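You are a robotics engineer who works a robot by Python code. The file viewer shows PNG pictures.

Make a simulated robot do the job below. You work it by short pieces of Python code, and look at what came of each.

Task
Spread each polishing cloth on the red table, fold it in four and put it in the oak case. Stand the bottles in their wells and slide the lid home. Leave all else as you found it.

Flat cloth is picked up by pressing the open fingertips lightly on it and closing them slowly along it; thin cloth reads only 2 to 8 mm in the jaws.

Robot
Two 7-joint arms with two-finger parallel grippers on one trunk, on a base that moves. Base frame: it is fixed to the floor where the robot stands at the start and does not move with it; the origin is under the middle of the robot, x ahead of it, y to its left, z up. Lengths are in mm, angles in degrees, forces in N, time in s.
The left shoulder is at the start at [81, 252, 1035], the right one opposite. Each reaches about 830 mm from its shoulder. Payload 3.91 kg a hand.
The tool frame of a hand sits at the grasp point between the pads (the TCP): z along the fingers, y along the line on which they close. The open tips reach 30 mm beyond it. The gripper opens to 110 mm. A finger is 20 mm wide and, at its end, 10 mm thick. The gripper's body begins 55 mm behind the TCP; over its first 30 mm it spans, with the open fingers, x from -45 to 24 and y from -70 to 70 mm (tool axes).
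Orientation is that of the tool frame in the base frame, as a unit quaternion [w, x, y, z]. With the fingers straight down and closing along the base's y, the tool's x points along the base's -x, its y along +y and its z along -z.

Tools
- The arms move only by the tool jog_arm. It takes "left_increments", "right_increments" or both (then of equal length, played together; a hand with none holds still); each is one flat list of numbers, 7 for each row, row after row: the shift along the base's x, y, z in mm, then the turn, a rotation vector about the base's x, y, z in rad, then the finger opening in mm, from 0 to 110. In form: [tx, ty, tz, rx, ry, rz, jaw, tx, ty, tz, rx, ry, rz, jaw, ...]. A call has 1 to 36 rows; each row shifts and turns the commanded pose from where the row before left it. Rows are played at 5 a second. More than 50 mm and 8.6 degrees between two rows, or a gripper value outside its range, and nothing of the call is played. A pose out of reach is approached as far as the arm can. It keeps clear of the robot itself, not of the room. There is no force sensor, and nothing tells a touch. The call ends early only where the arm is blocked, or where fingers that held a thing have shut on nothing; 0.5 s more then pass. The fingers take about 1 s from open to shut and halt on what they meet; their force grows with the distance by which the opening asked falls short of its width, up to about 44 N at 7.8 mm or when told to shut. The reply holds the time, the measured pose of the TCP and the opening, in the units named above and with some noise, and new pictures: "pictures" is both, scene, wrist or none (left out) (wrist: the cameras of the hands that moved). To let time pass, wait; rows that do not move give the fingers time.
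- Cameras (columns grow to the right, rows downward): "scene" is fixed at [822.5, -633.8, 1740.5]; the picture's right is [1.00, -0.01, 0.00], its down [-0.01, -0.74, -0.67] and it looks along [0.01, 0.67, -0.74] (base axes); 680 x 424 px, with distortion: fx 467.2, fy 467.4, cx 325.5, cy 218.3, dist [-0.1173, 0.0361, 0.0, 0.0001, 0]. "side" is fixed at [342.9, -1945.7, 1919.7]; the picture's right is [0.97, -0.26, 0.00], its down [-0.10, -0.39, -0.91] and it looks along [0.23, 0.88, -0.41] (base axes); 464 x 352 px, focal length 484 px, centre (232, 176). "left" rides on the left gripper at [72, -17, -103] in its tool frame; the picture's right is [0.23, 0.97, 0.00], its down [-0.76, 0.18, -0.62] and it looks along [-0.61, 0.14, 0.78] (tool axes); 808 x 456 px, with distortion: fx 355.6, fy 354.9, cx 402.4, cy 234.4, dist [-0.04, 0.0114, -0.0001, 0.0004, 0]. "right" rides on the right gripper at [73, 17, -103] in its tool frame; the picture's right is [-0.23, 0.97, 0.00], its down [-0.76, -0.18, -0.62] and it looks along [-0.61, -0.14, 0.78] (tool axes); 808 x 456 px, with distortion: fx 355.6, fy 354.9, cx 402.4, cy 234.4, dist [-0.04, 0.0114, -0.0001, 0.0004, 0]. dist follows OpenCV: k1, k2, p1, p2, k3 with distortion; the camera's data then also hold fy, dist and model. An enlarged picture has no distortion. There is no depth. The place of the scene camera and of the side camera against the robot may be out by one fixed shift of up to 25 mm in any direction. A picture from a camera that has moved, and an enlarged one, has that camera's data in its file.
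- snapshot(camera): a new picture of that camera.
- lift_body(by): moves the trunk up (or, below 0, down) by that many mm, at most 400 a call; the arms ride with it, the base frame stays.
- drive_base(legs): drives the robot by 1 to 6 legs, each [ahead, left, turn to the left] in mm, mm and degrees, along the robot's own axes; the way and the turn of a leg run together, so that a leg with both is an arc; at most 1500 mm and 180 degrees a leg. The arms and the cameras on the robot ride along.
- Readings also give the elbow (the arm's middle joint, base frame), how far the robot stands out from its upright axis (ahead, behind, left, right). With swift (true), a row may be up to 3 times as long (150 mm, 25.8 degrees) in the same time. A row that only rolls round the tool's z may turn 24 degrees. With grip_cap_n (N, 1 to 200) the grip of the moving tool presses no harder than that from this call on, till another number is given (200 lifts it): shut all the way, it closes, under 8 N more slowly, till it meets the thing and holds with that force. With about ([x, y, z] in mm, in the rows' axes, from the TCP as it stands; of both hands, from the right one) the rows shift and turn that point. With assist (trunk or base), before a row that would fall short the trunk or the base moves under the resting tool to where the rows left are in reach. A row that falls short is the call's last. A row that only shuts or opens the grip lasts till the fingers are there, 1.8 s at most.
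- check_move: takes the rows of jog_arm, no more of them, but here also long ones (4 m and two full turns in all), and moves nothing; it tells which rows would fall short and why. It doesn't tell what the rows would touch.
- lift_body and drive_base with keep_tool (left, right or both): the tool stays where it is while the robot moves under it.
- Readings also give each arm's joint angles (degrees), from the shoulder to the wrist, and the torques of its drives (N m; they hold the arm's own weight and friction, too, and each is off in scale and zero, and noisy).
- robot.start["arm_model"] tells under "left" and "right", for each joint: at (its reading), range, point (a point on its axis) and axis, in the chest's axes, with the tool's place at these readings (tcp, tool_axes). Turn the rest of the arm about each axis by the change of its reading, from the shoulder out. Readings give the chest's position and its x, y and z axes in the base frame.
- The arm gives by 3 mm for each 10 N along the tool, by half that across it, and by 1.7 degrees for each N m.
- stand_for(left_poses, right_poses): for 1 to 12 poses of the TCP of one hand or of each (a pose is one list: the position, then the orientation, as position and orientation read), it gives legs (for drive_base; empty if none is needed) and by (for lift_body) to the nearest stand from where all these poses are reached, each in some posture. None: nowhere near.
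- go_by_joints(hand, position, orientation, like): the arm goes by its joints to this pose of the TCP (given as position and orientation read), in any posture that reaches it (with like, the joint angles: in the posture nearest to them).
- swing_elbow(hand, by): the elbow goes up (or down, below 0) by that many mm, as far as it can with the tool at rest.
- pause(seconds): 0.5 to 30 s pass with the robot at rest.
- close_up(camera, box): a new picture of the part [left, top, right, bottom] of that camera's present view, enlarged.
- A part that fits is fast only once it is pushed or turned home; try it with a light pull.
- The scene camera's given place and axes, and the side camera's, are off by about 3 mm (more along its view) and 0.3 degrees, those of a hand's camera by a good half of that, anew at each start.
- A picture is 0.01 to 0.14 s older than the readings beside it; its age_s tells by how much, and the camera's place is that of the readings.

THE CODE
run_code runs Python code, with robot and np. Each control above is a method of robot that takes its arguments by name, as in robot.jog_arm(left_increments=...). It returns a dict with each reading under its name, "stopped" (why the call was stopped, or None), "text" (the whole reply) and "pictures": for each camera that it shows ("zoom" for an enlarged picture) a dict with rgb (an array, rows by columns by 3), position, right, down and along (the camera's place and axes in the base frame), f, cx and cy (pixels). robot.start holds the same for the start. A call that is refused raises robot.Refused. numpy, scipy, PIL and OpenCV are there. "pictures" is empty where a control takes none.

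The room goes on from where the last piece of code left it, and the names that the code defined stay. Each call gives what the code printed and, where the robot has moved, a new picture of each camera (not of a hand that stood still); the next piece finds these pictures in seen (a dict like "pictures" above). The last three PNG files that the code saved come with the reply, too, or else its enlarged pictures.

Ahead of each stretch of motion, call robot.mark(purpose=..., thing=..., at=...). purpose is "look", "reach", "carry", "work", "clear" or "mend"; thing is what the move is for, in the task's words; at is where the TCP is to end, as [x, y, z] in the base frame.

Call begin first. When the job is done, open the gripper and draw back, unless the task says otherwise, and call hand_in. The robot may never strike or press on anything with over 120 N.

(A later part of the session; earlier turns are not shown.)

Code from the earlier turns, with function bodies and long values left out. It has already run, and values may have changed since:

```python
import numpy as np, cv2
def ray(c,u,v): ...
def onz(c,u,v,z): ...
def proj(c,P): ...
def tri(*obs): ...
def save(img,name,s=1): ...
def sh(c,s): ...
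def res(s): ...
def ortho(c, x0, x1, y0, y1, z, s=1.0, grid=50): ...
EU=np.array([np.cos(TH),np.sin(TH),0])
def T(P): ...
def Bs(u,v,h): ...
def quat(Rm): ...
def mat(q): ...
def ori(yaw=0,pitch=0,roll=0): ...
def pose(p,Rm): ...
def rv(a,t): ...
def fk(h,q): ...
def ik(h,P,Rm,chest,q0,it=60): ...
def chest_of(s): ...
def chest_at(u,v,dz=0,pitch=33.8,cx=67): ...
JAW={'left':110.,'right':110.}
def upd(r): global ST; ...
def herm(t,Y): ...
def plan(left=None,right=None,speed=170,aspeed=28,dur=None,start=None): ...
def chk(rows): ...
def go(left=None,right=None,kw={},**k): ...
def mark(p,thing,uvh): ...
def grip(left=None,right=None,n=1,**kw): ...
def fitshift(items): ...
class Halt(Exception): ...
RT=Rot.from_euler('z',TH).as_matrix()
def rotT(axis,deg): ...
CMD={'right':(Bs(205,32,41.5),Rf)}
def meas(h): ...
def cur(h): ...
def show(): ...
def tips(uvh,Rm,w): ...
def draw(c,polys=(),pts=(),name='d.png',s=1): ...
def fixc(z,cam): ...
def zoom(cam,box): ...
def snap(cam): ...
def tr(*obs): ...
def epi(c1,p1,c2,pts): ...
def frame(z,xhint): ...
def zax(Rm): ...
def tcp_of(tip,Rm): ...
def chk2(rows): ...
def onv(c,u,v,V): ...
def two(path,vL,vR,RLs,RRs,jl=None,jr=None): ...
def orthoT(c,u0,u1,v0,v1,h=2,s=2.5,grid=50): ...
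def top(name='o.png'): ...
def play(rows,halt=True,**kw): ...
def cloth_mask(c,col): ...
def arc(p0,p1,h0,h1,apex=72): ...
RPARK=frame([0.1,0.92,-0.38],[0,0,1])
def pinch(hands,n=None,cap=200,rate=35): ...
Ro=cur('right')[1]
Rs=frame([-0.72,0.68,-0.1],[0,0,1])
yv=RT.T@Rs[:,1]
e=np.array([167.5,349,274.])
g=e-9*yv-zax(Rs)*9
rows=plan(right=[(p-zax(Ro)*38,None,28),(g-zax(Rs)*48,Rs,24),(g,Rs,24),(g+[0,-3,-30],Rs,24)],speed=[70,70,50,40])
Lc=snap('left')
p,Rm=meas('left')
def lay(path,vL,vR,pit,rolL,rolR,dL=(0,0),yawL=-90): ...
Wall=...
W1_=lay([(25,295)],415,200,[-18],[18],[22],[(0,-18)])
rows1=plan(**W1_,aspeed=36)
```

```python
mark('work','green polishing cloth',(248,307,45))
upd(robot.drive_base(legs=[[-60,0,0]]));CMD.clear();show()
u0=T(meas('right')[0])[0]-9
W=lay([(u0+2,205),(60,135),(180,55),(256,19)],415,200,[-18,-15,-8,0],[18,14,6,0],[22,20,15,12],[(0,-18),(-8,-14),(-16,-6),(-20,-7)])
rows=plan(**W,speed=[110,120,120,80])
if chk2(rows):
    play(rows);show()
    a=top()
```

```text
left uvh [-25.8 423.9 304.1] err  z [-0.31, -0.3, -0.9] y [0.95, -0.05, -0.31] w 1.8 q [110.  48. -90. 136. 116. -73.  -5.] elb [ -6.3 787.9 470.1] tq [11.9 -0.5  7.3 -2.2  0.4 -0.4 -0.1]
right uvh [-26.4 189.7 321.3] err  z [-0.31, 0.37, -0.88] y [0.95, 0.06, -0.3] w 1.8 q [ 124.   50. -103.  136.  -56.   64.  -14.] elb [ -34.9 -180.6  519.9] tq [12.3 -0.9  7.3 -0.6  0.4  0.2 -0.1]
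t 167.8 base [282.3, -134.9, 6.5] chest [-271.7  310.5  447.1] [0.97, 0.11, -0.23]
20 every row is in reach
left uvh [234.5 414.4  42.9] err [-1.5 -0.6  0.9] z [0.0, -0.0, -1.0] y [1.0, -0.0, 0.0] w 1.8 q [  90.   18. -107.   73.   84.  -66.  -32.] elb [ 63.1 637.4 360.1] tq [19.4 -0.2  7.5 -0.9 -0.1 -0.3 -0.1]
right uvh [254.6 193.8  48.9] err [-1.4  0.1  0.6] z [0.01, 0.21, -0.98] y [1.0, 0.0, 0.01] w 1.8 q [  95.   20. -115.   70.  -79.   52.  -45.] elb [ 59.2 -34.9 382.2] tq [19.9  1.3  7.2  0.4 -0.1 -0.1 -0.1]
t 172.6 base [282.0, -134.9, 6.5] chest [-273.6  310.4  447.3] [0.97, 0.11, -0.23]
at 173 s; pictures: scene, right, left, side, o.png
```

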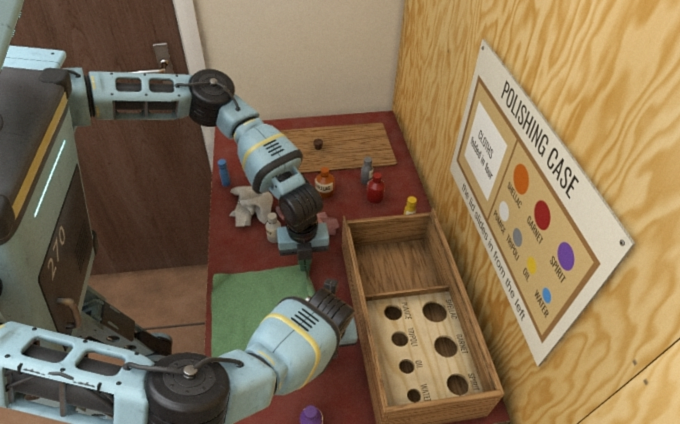

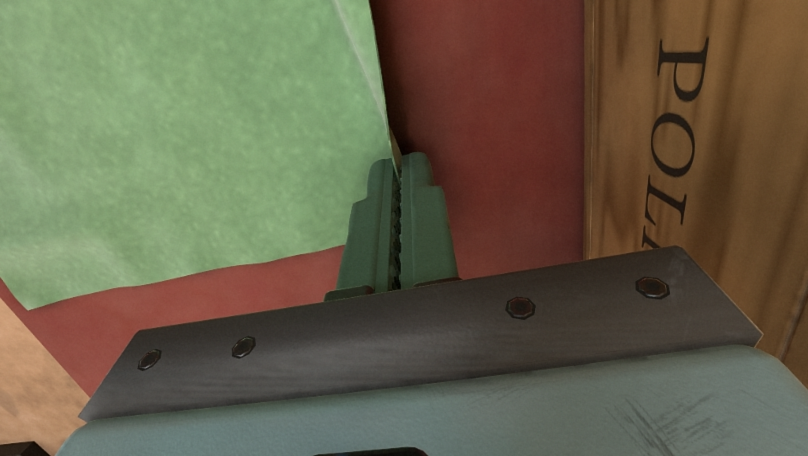

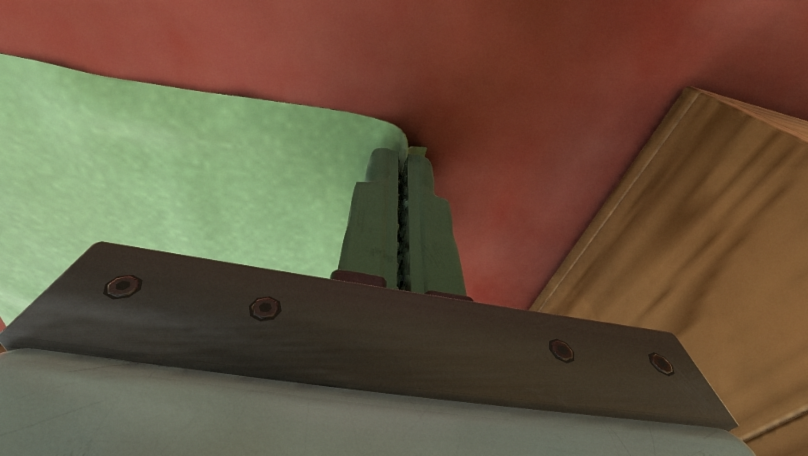

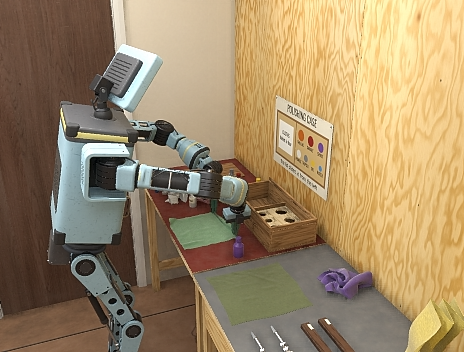

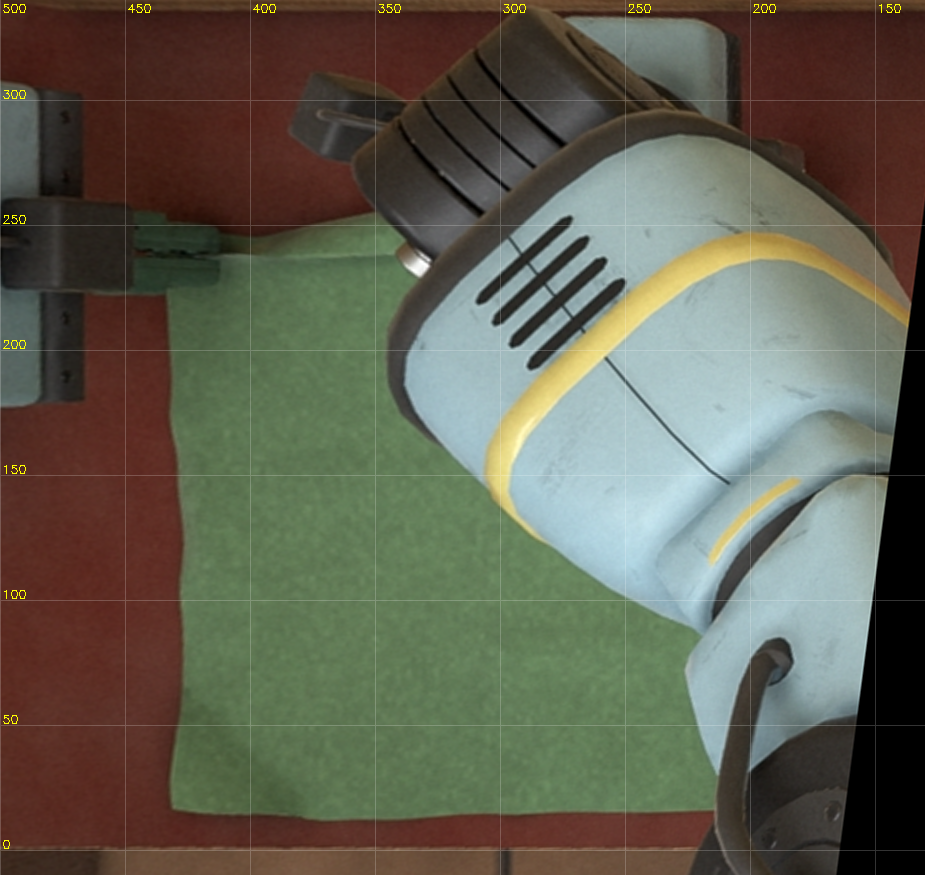

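```python
pl=T(cur('left')[0]);pr=T(cur('right')[0]);pl[2]=33
go(left=[(pl,)],dur=[0.6]);show()
rows=plan(left=[(pl+[16,0,0],None,32)],right=[(pr+[5,0,0],None,34)],dur=[1.6])
n=len(rows['left']);rows['left'][:,:3]=(16*EU/n)[None]
play(rows);show()
l=zoom('left',[250,60,560,260]);save(l['rgb'],'l.png')
c=zoom('right',[250,60,560,260]);save(c['rgb'],'c.png')
```

```text
left uvh [234.4 414.4  34.8] err [-0.1  0.   1.8] z [0.0, -0.0, -1.0] y [1.0, -0.0, 0.0] w 1.8 q [  89.   18. -107.   72.   83.  -66.  -32.] elb [ 61.7 634.7 355. ] tq [15.9 -0.8  6.5 -1.1 -0.1 -0.1 -0. ]
right uvh [254.4 193.6  49.1] err [-1.6 -0.1  0.8] z [0.01, 0.21, -0.98] y [1.0, 0.0, 0.01] w 1.8 q [  95.   20. -115.   70.  -79.   52.  -45.] elb [ 59.2 -34.9 382.2] tq [19.4  0.4  7.3 -0.2  0.  -0.  -0.1]
t 173.4 base [282.0, -134.9, 6.5] chest [-274.   310.6  447.4] [0.97, 0.11, -0.23]
left uvh [250.2 413.7  34.7] err [-0.2 -0.7 -0.1] z [-0.0, 0.0, -1.0] y [1.0, -0.0, -0.0] w 31.7 q [  89.   16. -106.   66.   85.  -66.  -36.] elb [ 63.5 622.2 352.1] tq [16.7 -0.1  6.9 -1.6 -0.1 -0.1 -0.1]
right uvh [259.  193.7  49. ] err [-0.6 -0.1  0.1] z [0.0, 0.21, -0.98] y [1.0, 0.0, 0.0] w 34.6 q [  94.   20. -114.   68.  -78.   53.  -46.] elb [ 60.7 -31.2 381. ] tq [20.   0.8  7.7  0.3  0.1 -0.1 -0.1]
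t 175.2 base [282.0, -134.9, 6.5] chest [-273.8  310.4  447.3] [0.97, 0.11, -0.23]
at 175 s; pictures: scene, right, left, side, l.png, c.png
```

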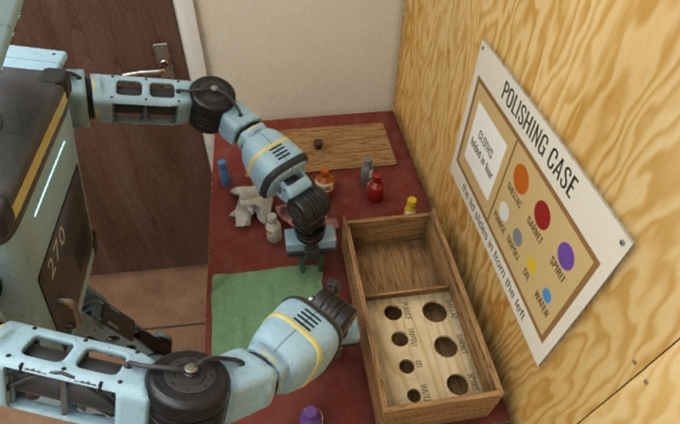

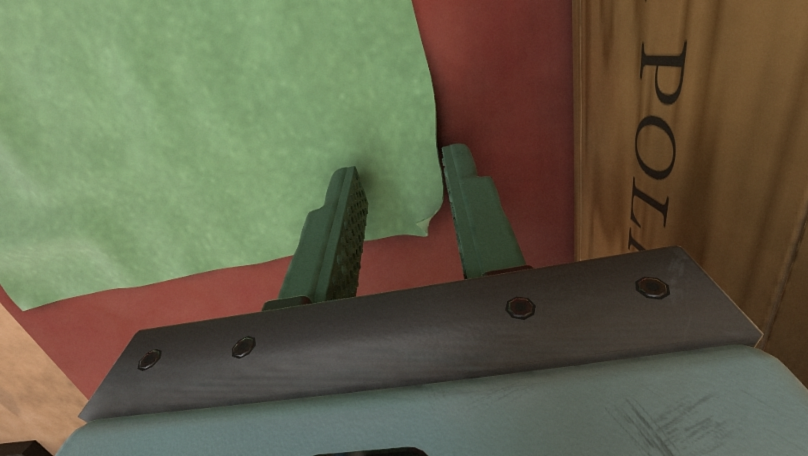

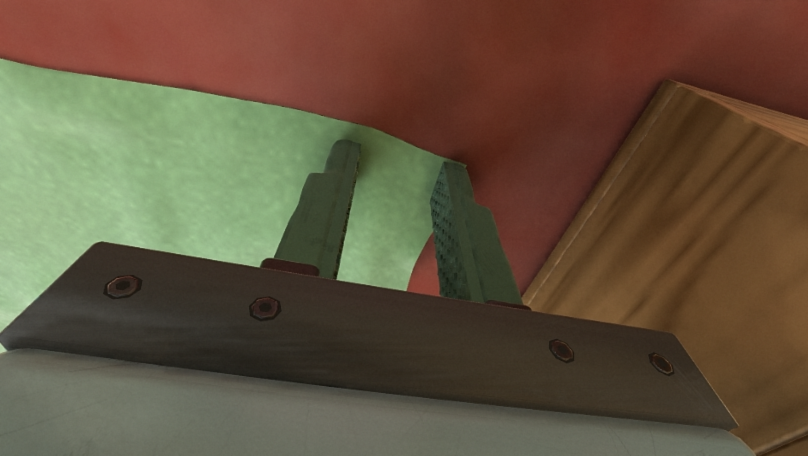

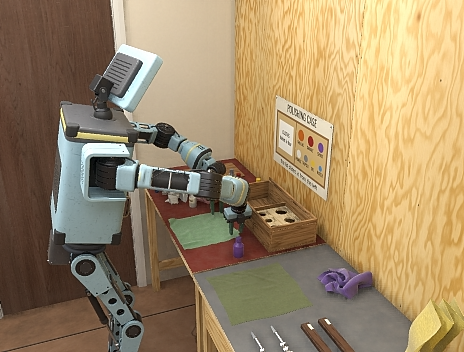

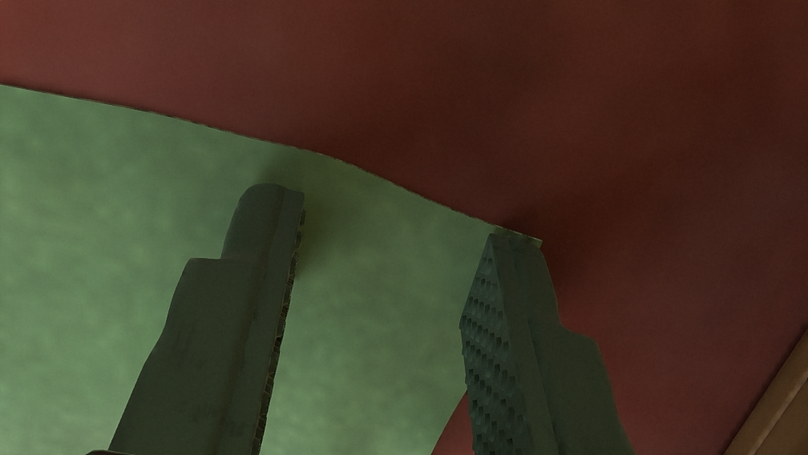

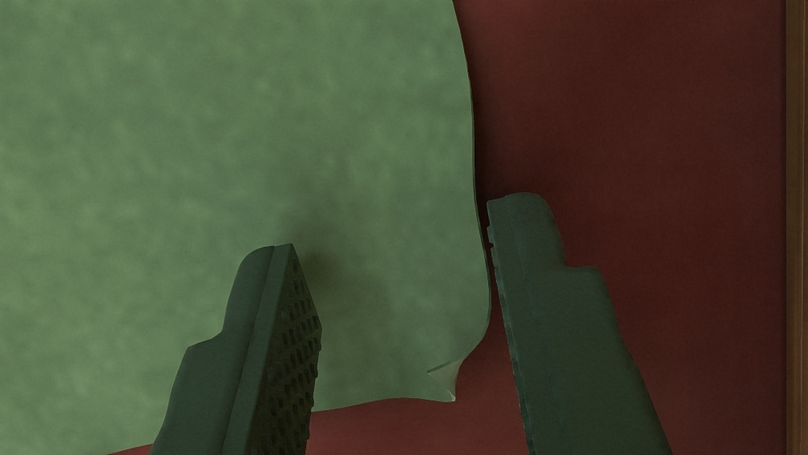

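```python
Rv=ori(yaw=-90)
mark('reach','green polishing cloth',(144,300,36))
pl=T(cur('left')[0]);pr=T(cur('right')[0])
go(left=[(pl+[0,0,28],None,34),((144,414,85),Rv,46)],right=[(pr+[0,0,22],None,36),((144,187,88),Rv,46)],dur=[0.5,0.8])
CMD.clear()
def cur(h): return CMD[h] if h in CMD else meas(h)
show()
l=snap('left');c=snap('right');a=zoom('scene',[195,235,365,380])
save(np.hstack([orthoT(l,-10,320,300,470,h=5,s=2),orthoT(c,-10,320,130,300,h=8,s=2),orthoT(a,-10,320,140,470,h=2,s=2)]),'o.png')
```

```text
left uvh [144.8 414.8  83.1] err  z [0.0, -0.01, -1.0] y [1.0, 0.0, 0.0] w 46.3 q [  96.   27. -110.  101.   78.  -68.  -13.] elb [ 52.9 687.1 391. ] tq [17.1 -0.8  8.7 -0.6  0.1 -0.3 -0.2]
right uvh [144.1 186.6  87. ] err  z [0.0, -0.0, -1.0] y [1.0, 0.0, 0.0] w 46.5 q [ 107.   24. -125.  102.  -94.   57.  -12.] elb [ 58.9 -56.1 448.1] tq [16.9 -0.   8.1  0.6  0.   0.2 -0.1]
t 177.4 base [282.0, -134.9, 6.5] chest [-273.5  310.4  447.6] [0.97, 0.11, -0.23]
at 177 s; pictures: scene, right, left, side, o.png
```

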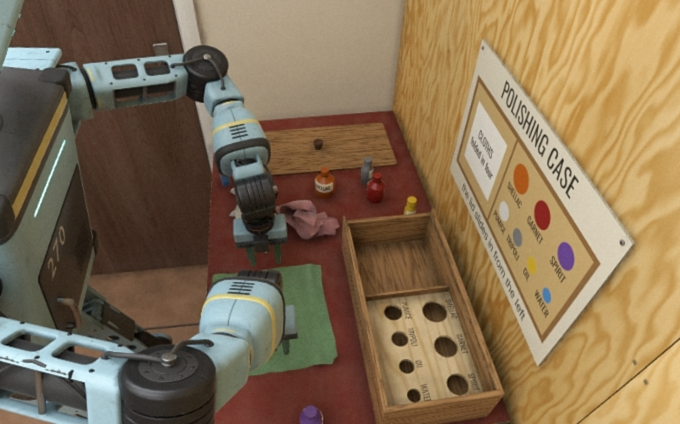

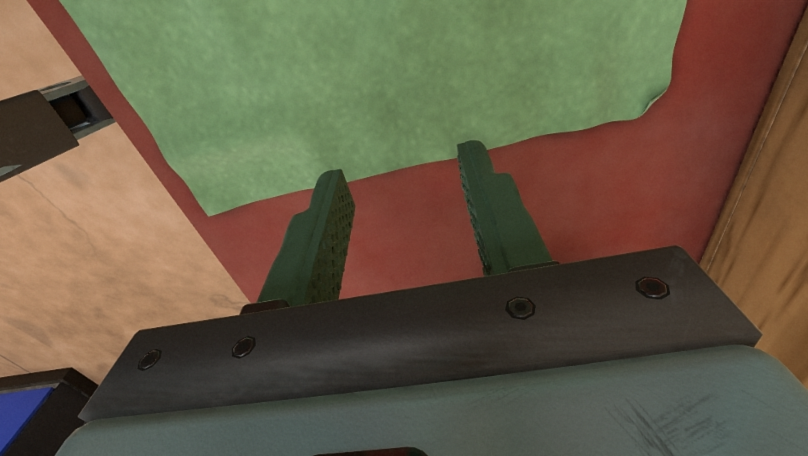

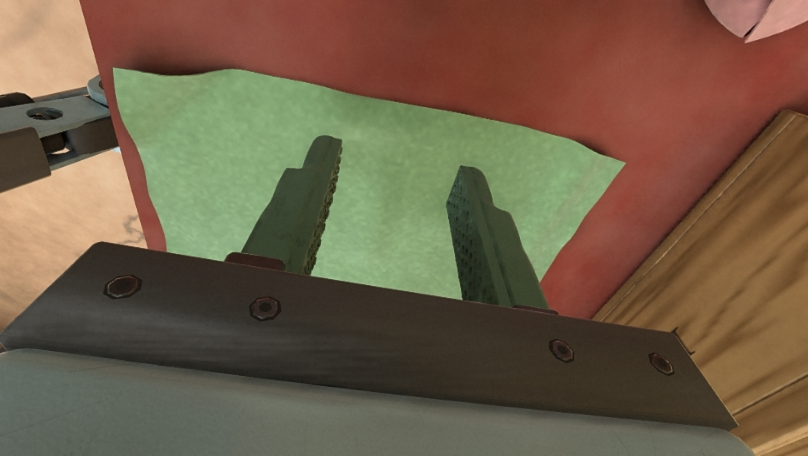

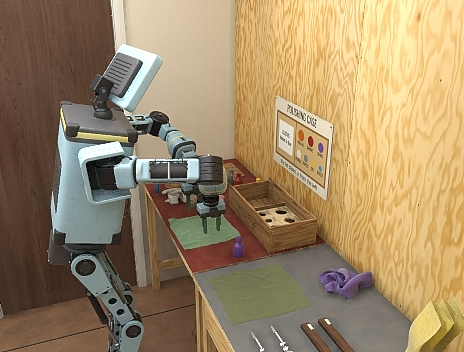

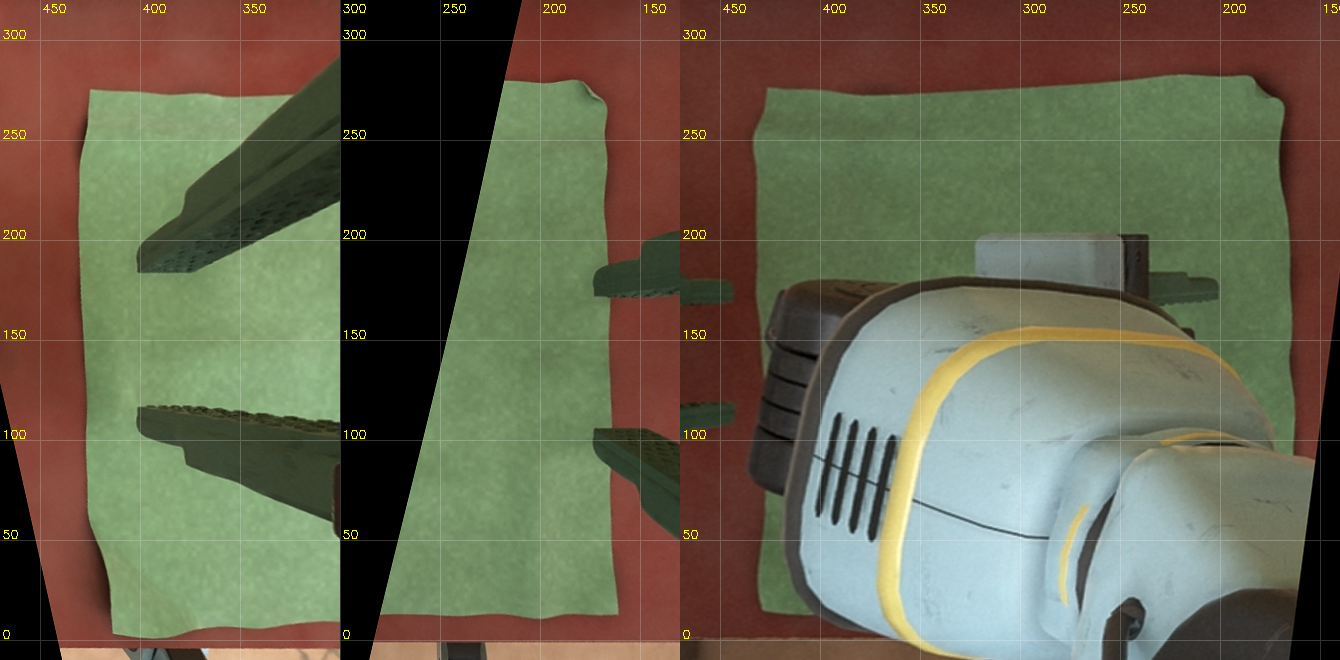

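```python
go(left=[((142.5,412,50),),((142.5,412,32.5),)],right=[((146,182,53),),((146,182,35),)],speed=[70,25]);show()
pinch(['left','right'],rate=22);show()
l=snap('left');c=snap('right')
save(np.hstack([orthoT(l,-10,320,300,470,h=5,s=2),orthoT(c,-10,320,130,300,h=8,s=2)]),'o.png')
```

```text
left uvh [142.7 411.7  35.2] err [ 0.2 -0.3  2.7] z [-0.0, -0.01, -1.0] y [1.0, -0.0, -0.0] w 46.3 q [  90.   25. -111.   95.   74.  -65.  -14.] elb [ 51.3 674.3 361. ] tq [13.8 -1.   6.4 -0.2  0.   0.  -0.1]
right uvh [147.2 183.4  38.3] err [1.2 1.4 3.3] z [-0.0, -0.0, -1.0] y [1.0, 0.0, -0.0] w 45.5 q [ 101.   22. -126.   96.  -96.   54.  -14.] elb [ 59.7 -47.3 414.1] tq [15.2 -0.   5.5  1.3 -0.1 -0.1 -0.1]
t 179.3 base [282.0, -134.9, 6.5] chest [-274.8  310.5  447.9] [0.97, 0.11, -0.23]
left uvh [142.5 411.1  35.4] err [ 0.  -0.9  2.9] z [0.01, -0.01, -1.0] y [1.0, 0.0, 0.01] w 1.8 q [  90.   25. -111.   96.   74.  -65.  -13.] elb [ 51.3 674.3 361. ] tq [14.1 -0.8  6.5 -0.3 -0.2 -0.1 -0.1]
right uvh [147.2 183.2  38.3] err [1.2 1.2 3.3] z [0.01, 0.0, -1.0] y [1.0, -0.0, 0.01] w 1.8 q [ 101.   22. -126.   96.  -97.   53.  -14.] elb [ 59.4 -48.3 413.9] tq [15.2  1.1  5.5  0.5 -0.2  0.1 -0.1]
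t 183.3 base [282.0, -134.9, 6.5] chest [-274.6  310.5  447.7] [0.97, 0.11, -0.23]
at 183 s; pictures: scene, right, left, side, o.png
```

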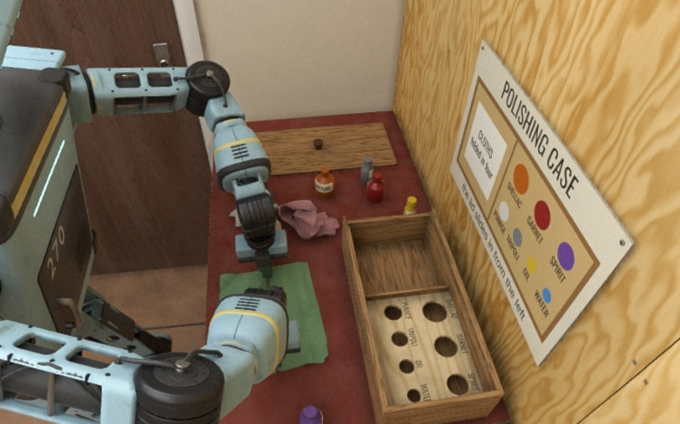

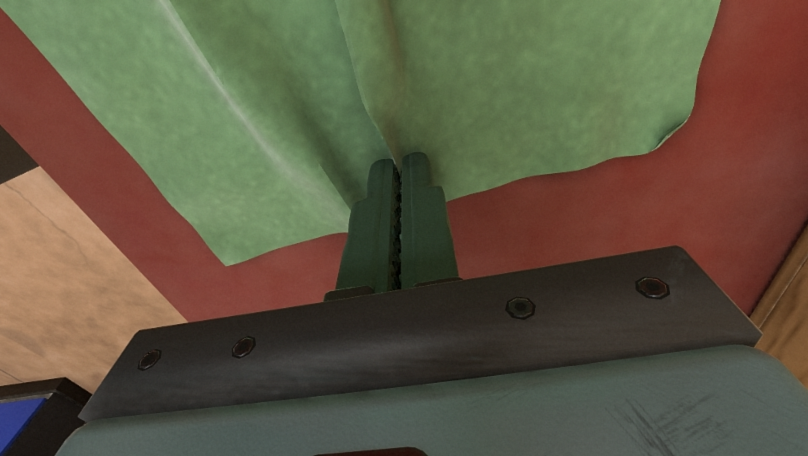

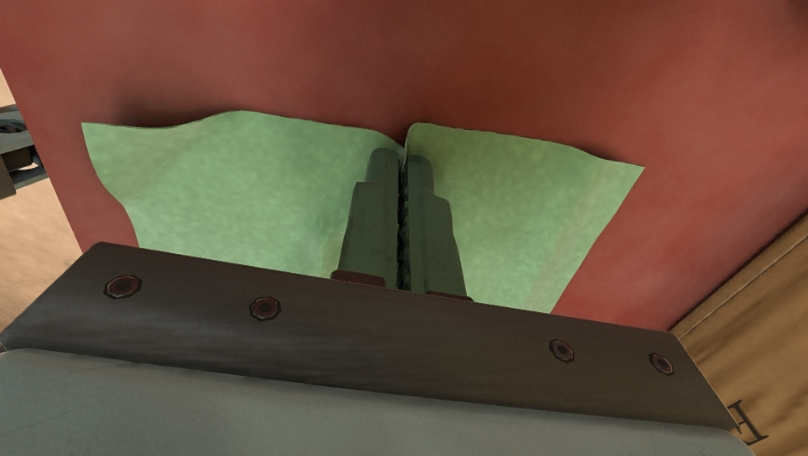

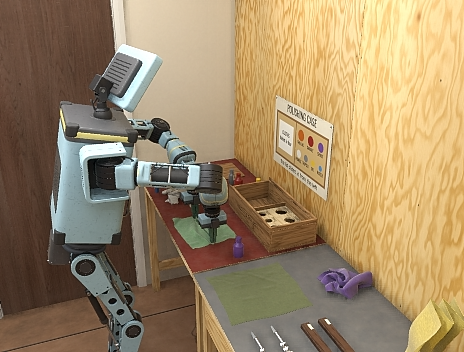

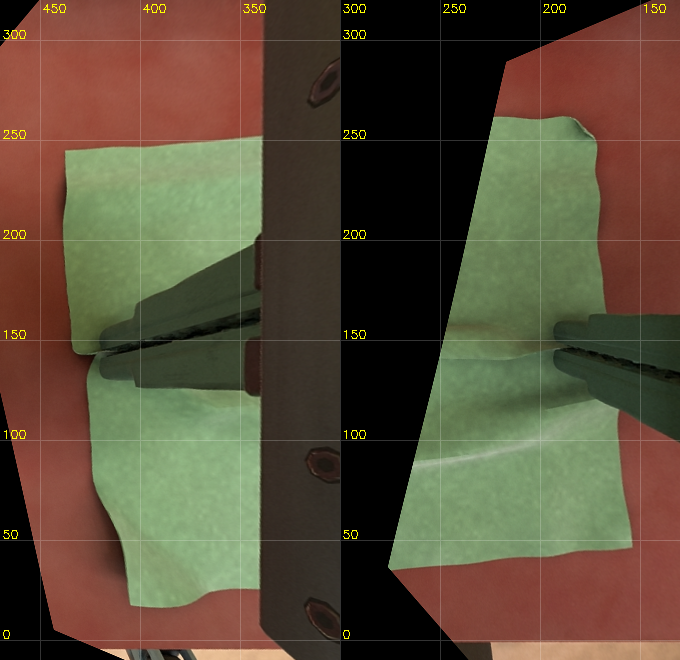

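```python
mark('work','green polishing cloth',(215,297,45))
go(left=[((138,412,110),),((65,412,172),ori(yaw=-90,pitch=-5))],right=[((141,182,113),),((65,182,175),ori(yaw=-90,pitch=-5))],speed=90);show()
b=zoom('side',[150,175,240,255]);a=zoom('scene',[180,220,330,380])
```

```text
left uvh [ 64.9 412.  172.2] err [-0.1 -0.   0.2] z [-0.08, 0.0, -1.0] y [1.0, 0.0, -0.08] w 1.8 q [ 104.   32. -105.  120.   87.  -77.   -1.] elb [ 47.6 710.  435.9] tq [15.  -0.9  8.2 -0.8  0.1 -0.3 -0.1]
right uvh [ 66.5 182.4 176.1] err [1.5 0.4 1.1] z [-0.09, 0.0, -1.0] y [1.0, -0.0, -0.09] w 1.8 q [ 118.   30. -121.  121.  -85.   64.   -6.] elb [ 37.5 -90.7 503. ] tq [15.  -0.5  7.6  0.5  0.1  0.1 -0.1]
t 185.7 base [282.0, -134.9, 6.5] chest [-273.3  310.4  447. ] [0.97, 0.11, -0.23]
at 186 s; pictures: scene, right, left, side, 286_zoom.png, 287_zoom.png
```

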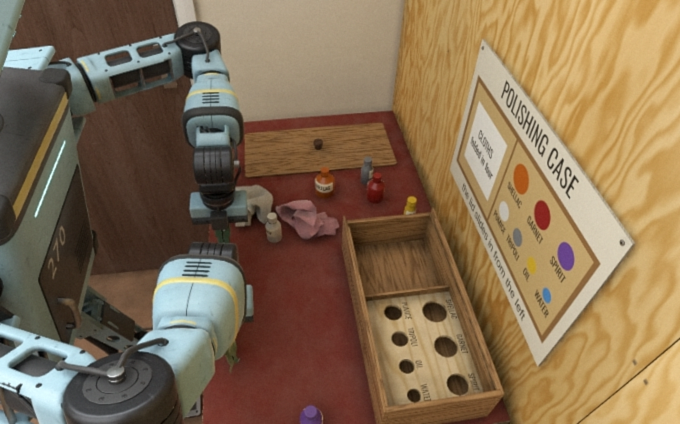

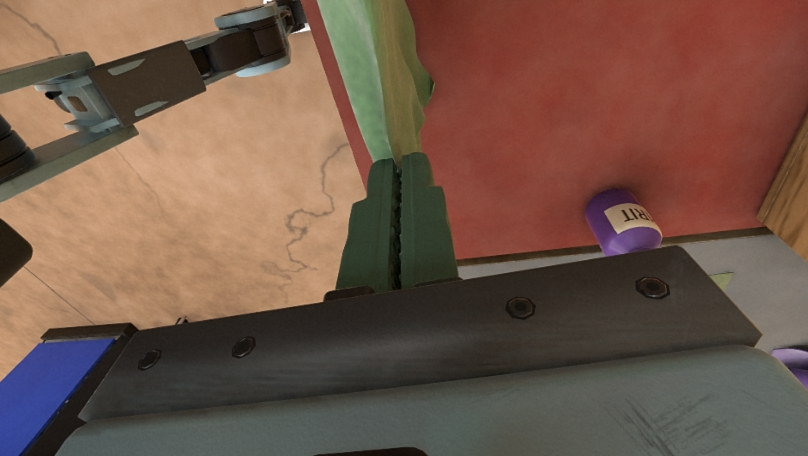

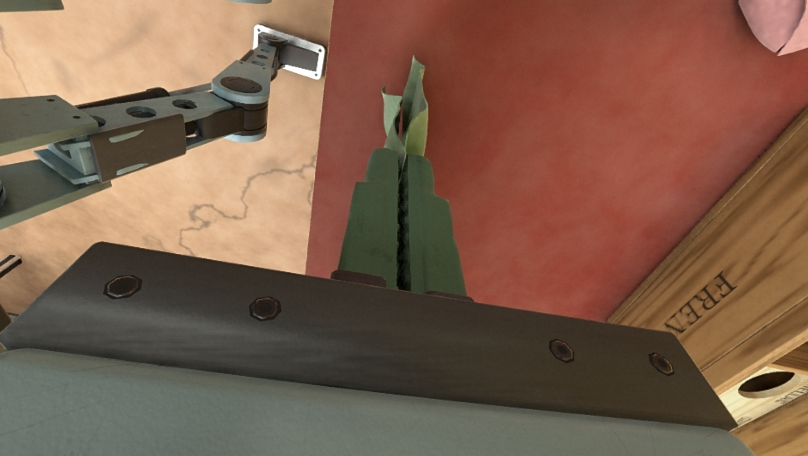

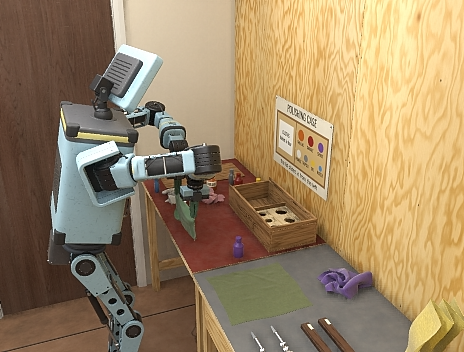

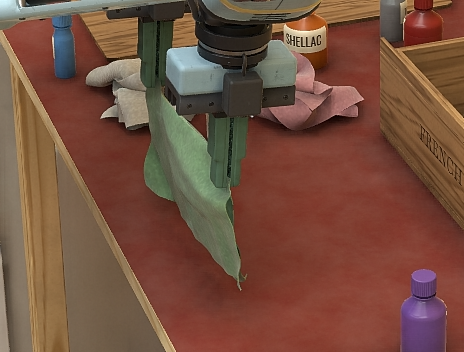

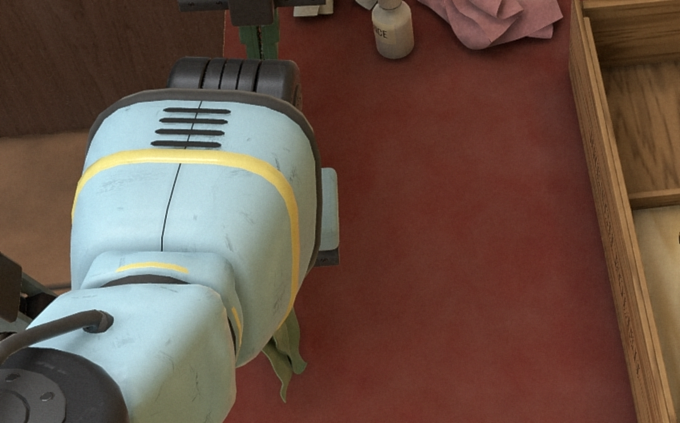

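```python
def lay2(path,vL,vR,pit,dhR=3):
    return dict(left=[(tcp_of((u,vL,h),ori(yaw=-90,pitch=p)),ori(yaw=-90,pitch=p)) for (u,h),p in zip(path,pit)],
                right=[(tcp_of((u,vR,h+dhR),ori(yaw=-90,pitch=p)),ori(yaw=-90,pitch=p)) for (u,h),p in zip(path,pit)])
rows=plan(**lay2([(82,120),(130,98),(188,52),(220,17)],412,182,[-7,-11,-16,-18]),speed=[70,90,100,70])
if chk2(rows):
    play(rows)
    pl=T(cur('left')[0]);pr=T(cur('right')[0])
    mark('clear','green polishing cloth',(160,297,100))
    Rm2=ori(yaw=0)
    rows=plan(left=[(pl+[4,0,3],None,36),(pl+[6,0,45],None,40),((200,380,120),ori(yaw=-55),60),((170,297,105),Rm2,84)],
              right=[(pr+[4,0,3],None,36),(pr+[6,0,45],None,40),((205,110,175),ori(yaw=-90,roll=25),44),((160,0,250),RPARK,44)],dur=[0.7,0.4,0.5,0.5],aspeed=38)
    if chk2(rows):
        play(rows);show();a=top();l=snap('left')
```

```text
13 every row is in reach
22 every row is in reach
left uvh [169.9 296.4 105.1] err [-0.1 -0.6  0.1] z [0.0, 0.0, -1.0] y [-0.01, 1.0, 0.0] w 84.2 q [  96.    8. -106.   83.   84.  -73.   78.] elb [ 77.5 574.2 390.1] tq [17.1 -1.2  8.8 -1.2 -0.  -0.2 -0.1]
right uvh [160.8   0.6 251.1] err [0.8 0.6 1.1] z [0.09, 0.92, -0.38] y [0.99, -0.1, -0.01] w 43.4 q [ 86.  74. -89.  95. -23.  59. -95.] elb [-142.6 -254.1  406.9] tq [11.6  4.   8.8  1.8  0.7  0.2 -0.1]
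t 195.7 base [282.0, -134.9, 6.5] chest [-273.1  310.6  446.7] [0.97, 0.11, -0.23]
at 196 s; pictures: scene, right, left, side, o.png
```

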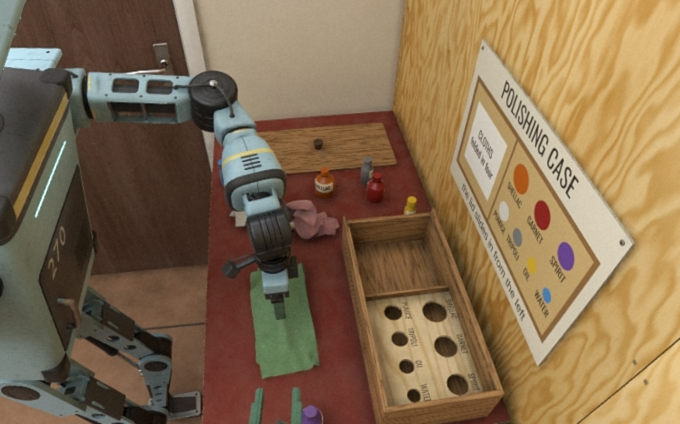

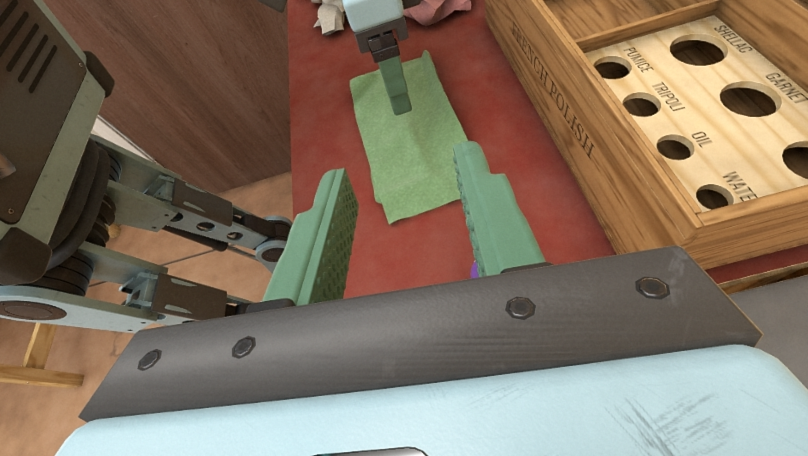

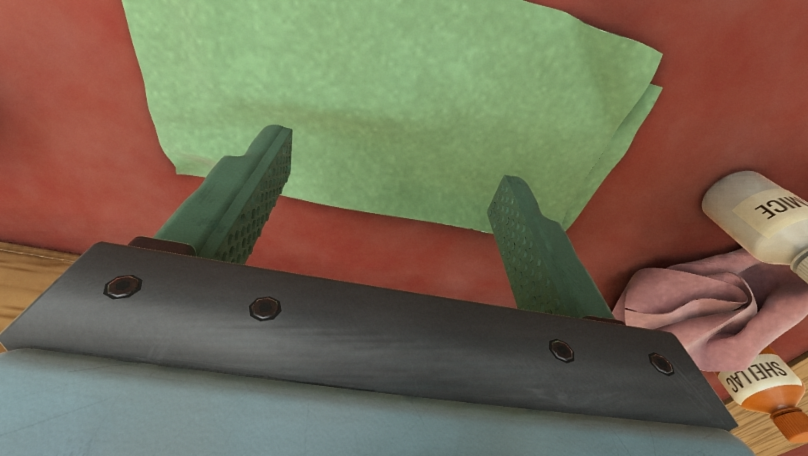

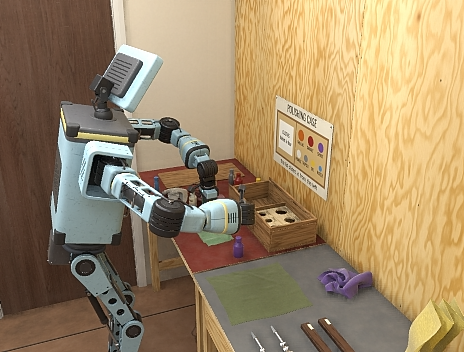

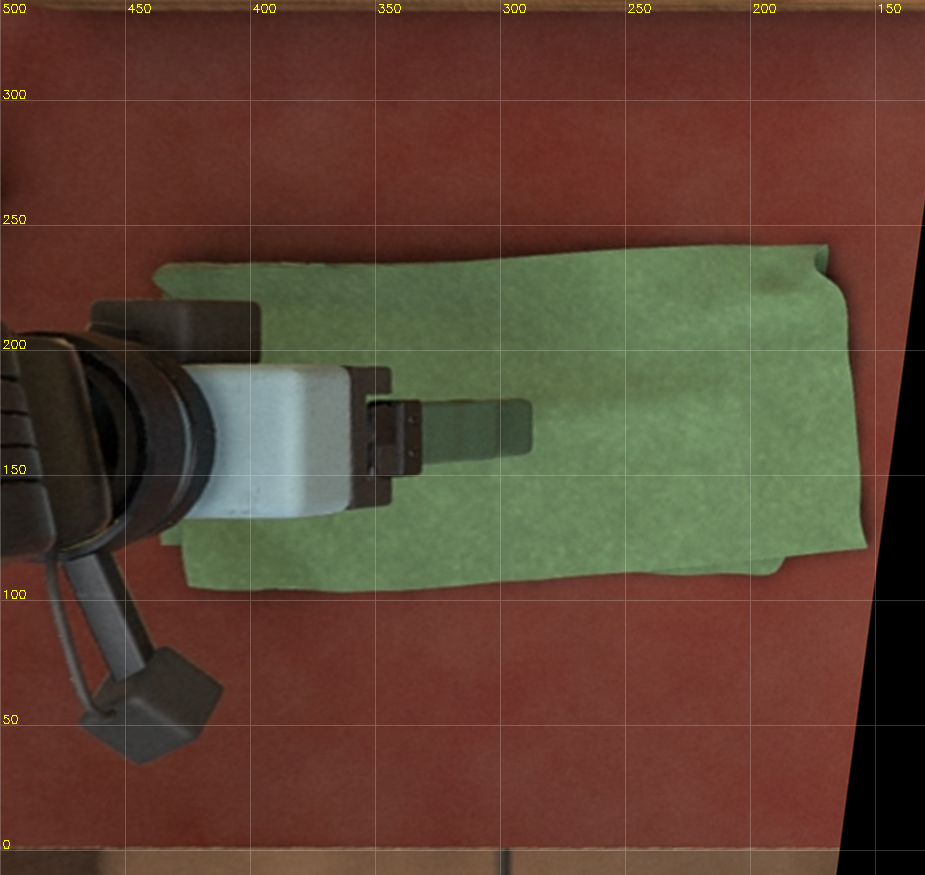

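```python
mark('work','green polishing cloth',(178,296,33))
go(left=[((178,296,52),),((178,296,33),)],speed=[70,25]);show()
def closeto(hands,w,rate=22,**kw):
    w0=max(JAW[h] for h in hands);n=max(1,int(np.ceil(abs(w0-w)/(rate*0.2))))
    return play({h:np.array([[0,0,0.1*(-1)**i,0,0,0,j] for i,j in enumerate(np.linspace(JAW[h],w,n+1)[1:])],float) for h in hands},**kw)
closeto(['left'],36,rate=25);show()
a=top();l=zoom('left',[220,20,600,260]);save(l['rgb'],'l.png')
```

```text
left uvh [178.2 295.7  35.2] err [ 0.2 -0.3  2.2] z [0.0, 0.01, -1.0] y [-0.0, 1.0, 0.01] w 84.2 q [  89.    4. -109.   73.   81.  -67.   73.] elb [ 69.1 555.2 350.1] tq [15.7 -1.8  6.3 -1.1 -0.1 -0.1 -0.1]
right uvh [160.5   0.6 250.9] err [0.5 0.6 0.9] z [0.09, 0.92, -0.38] y [0.99, -0.1, -0.01] w 43.4 q [ 86.  74. -90.  95. -23.  59. -95.] elb [-142.6 -254.4  408.1] tq [11.4  3.3  8.8  1.4  0.8  0.1 -0.1]
t 197.6 base [282.0, -134.9, 6.5] chest [-273.8  310.6  447.1] [0.97, 0.11, -0.23]
left uvh [178.7 295.4  35.2] err [ 0.7 -0.6  2.2] z [-0.0, 0.01, -1.0] y [0.0, 1.0, 0.01] w 35.1 q [  89.    4. -109.   72.   81.  -67.   73.] elb [ 69.2 555.  349. ] tq [15.9 -1.   6.8 -0.9 -0.1 -0.3 -0.1]
right uvh [160.6   0.6 251.1] err [0.6 0.6 1.1] z [0.09, 0.92, -0.38] y [0.99, -0.11, -0.01] w 43.4 q [ 86.  74. -89.  95. -23.  59. -95.] elb [-142.6 -254.4  408.1] tq [12.2  4.   9.   1.9  0.8  0.2 -0.1]
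t 201.8 base [282.0, -134.9, 6.5] chest [-273.6  310.5  447. ] [0.97, 0.11, -0.23]
at 202 s; pictures: scene, left, side, o.png, l.png
```

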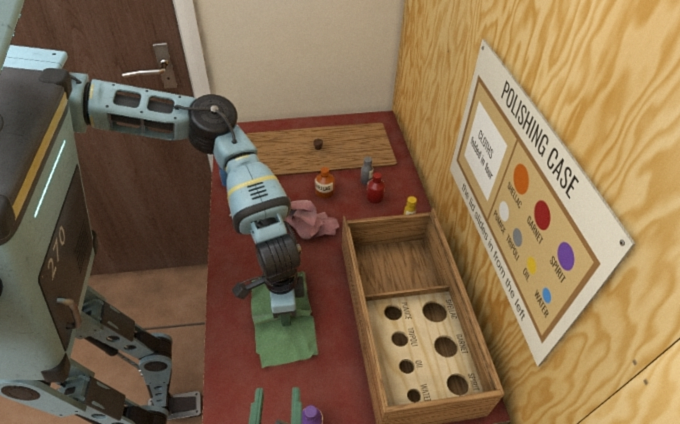

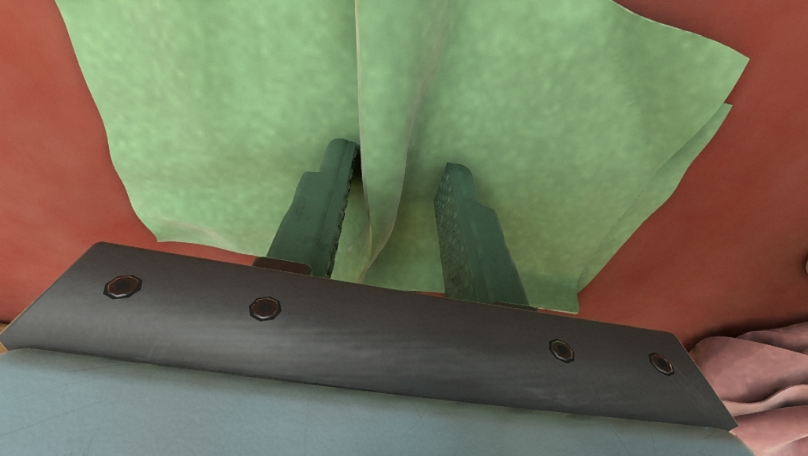

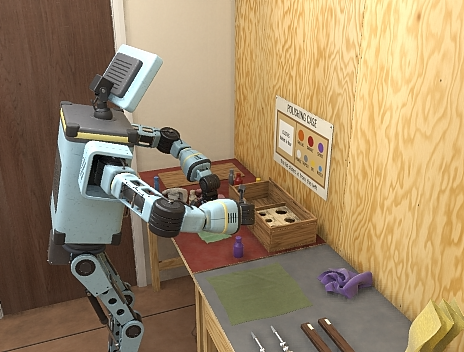

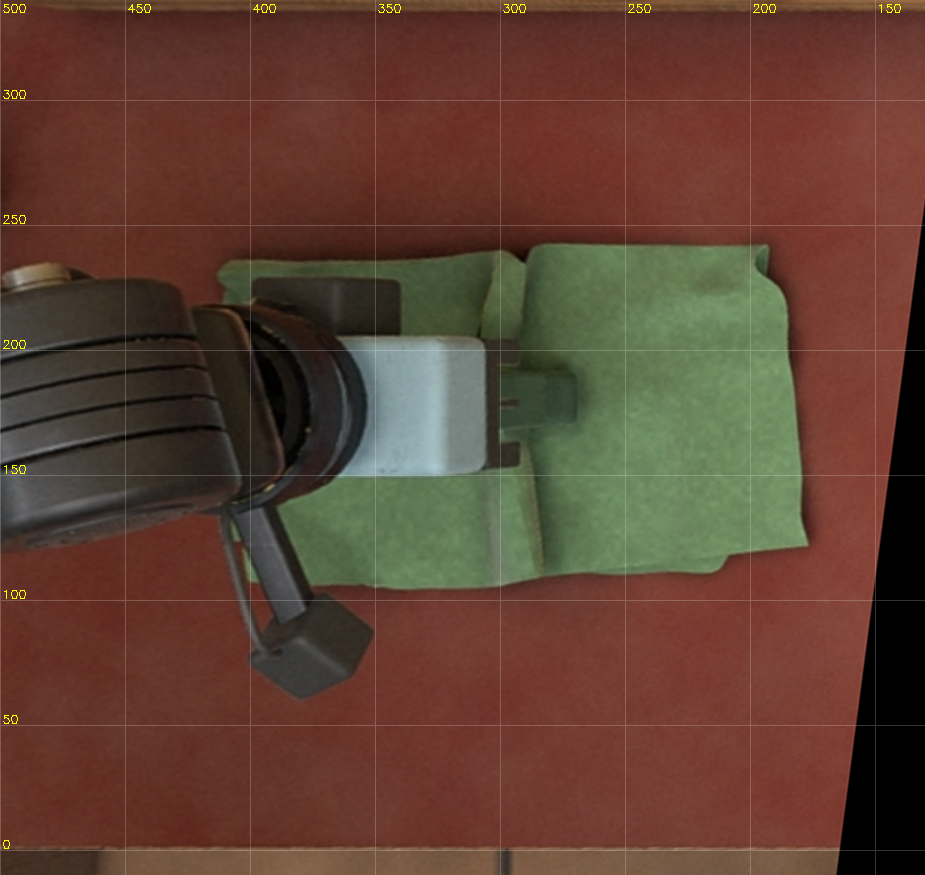

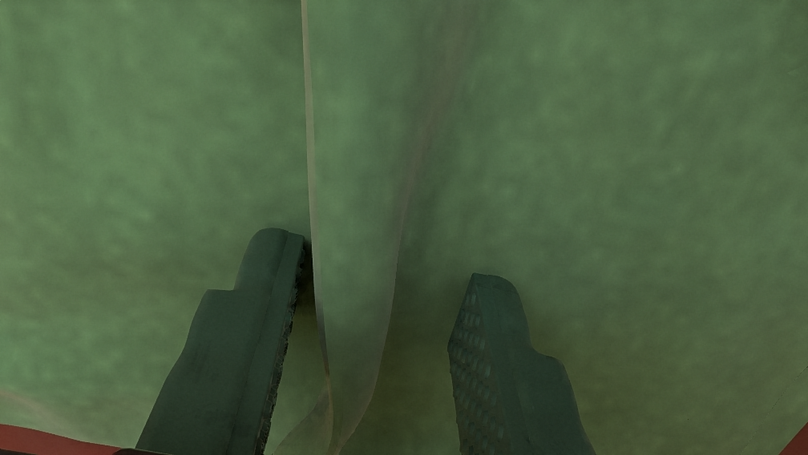

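```python
pinch(['left'],rate=25);show()
go(left=[((178,296,110),),((185,310,200),)],speed=90);show()
a=zoom('scene',[230,225,340,335]);l=zoom('left',[290,0,540,220]);c=zoom('right',[280,0,560,170])
save(a['rgb'],'a.png');save(l['rgb'],'l.png');save(c['rgb'],'c.png')
```

```text
left uvh [178.8 295.2  35.4] err [ 0.8 -0.8  2.3] z [-0.01, 0.0, -1.0] y [0.0, 1.0, 0.0] w 2.6 q [  89.    4. -109.   72.   82.  -67.   72.] elb [ 68.2 554.  349. ] tq [16.2 -2.   6.6 -0.8 -0.1 -0.1 -0.1]
right uvh [160.7   0.8 251.1] err [0.7 0.8 1.1] z [0.09, 0.92, -0.38] y [0.99, -0.11, -0.01] w 43.4 q [ 86.  74. -89.  95. -23.  59. -95.] elb [-142.6 -254.4  408.1] tq [11.6  4.3  9.1  1.9  0.8  0.2 -0.2]
t 204.6 base [282.0, -134.9, 6.5] chest [-273.6  310.7  447. ] [0.97, 0.11, -0.23]
left uvh [184.9 310.  200. ] err [-0.1  0.   0. ] z [-0.01, 0.0, -1.0] y [0.0, 1.0, 0.0] w 2.6 q [ 104.   11. -100.   86.   92.  -80.   75.] elb [ 80.1 595.1 443.1] tq [18.4 -0.8  9.1 -1.9  0.1 -0.2 -0.1]
right uvh [161.    0.8 250.9] err [1.  0.8 0.9] z [0.09, 0.92, -0.38] y [0.99, -0.11, -0.01] w 43.4 q [ 86.  74. -90.  95. -23.  59. -95.] elb [-142.6 -254.4  408.1] tq [12.1  4.1  8.9  1.6  0.8  0.2 -0.1]
t 207.0 base [282.0, -134.9, 6.5] chest [-273.4  310.7  447.2] [0.97, 0.11, -0.23]
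at 208 s; pictures: scene, left, side, a.png, l.png, c.png
```

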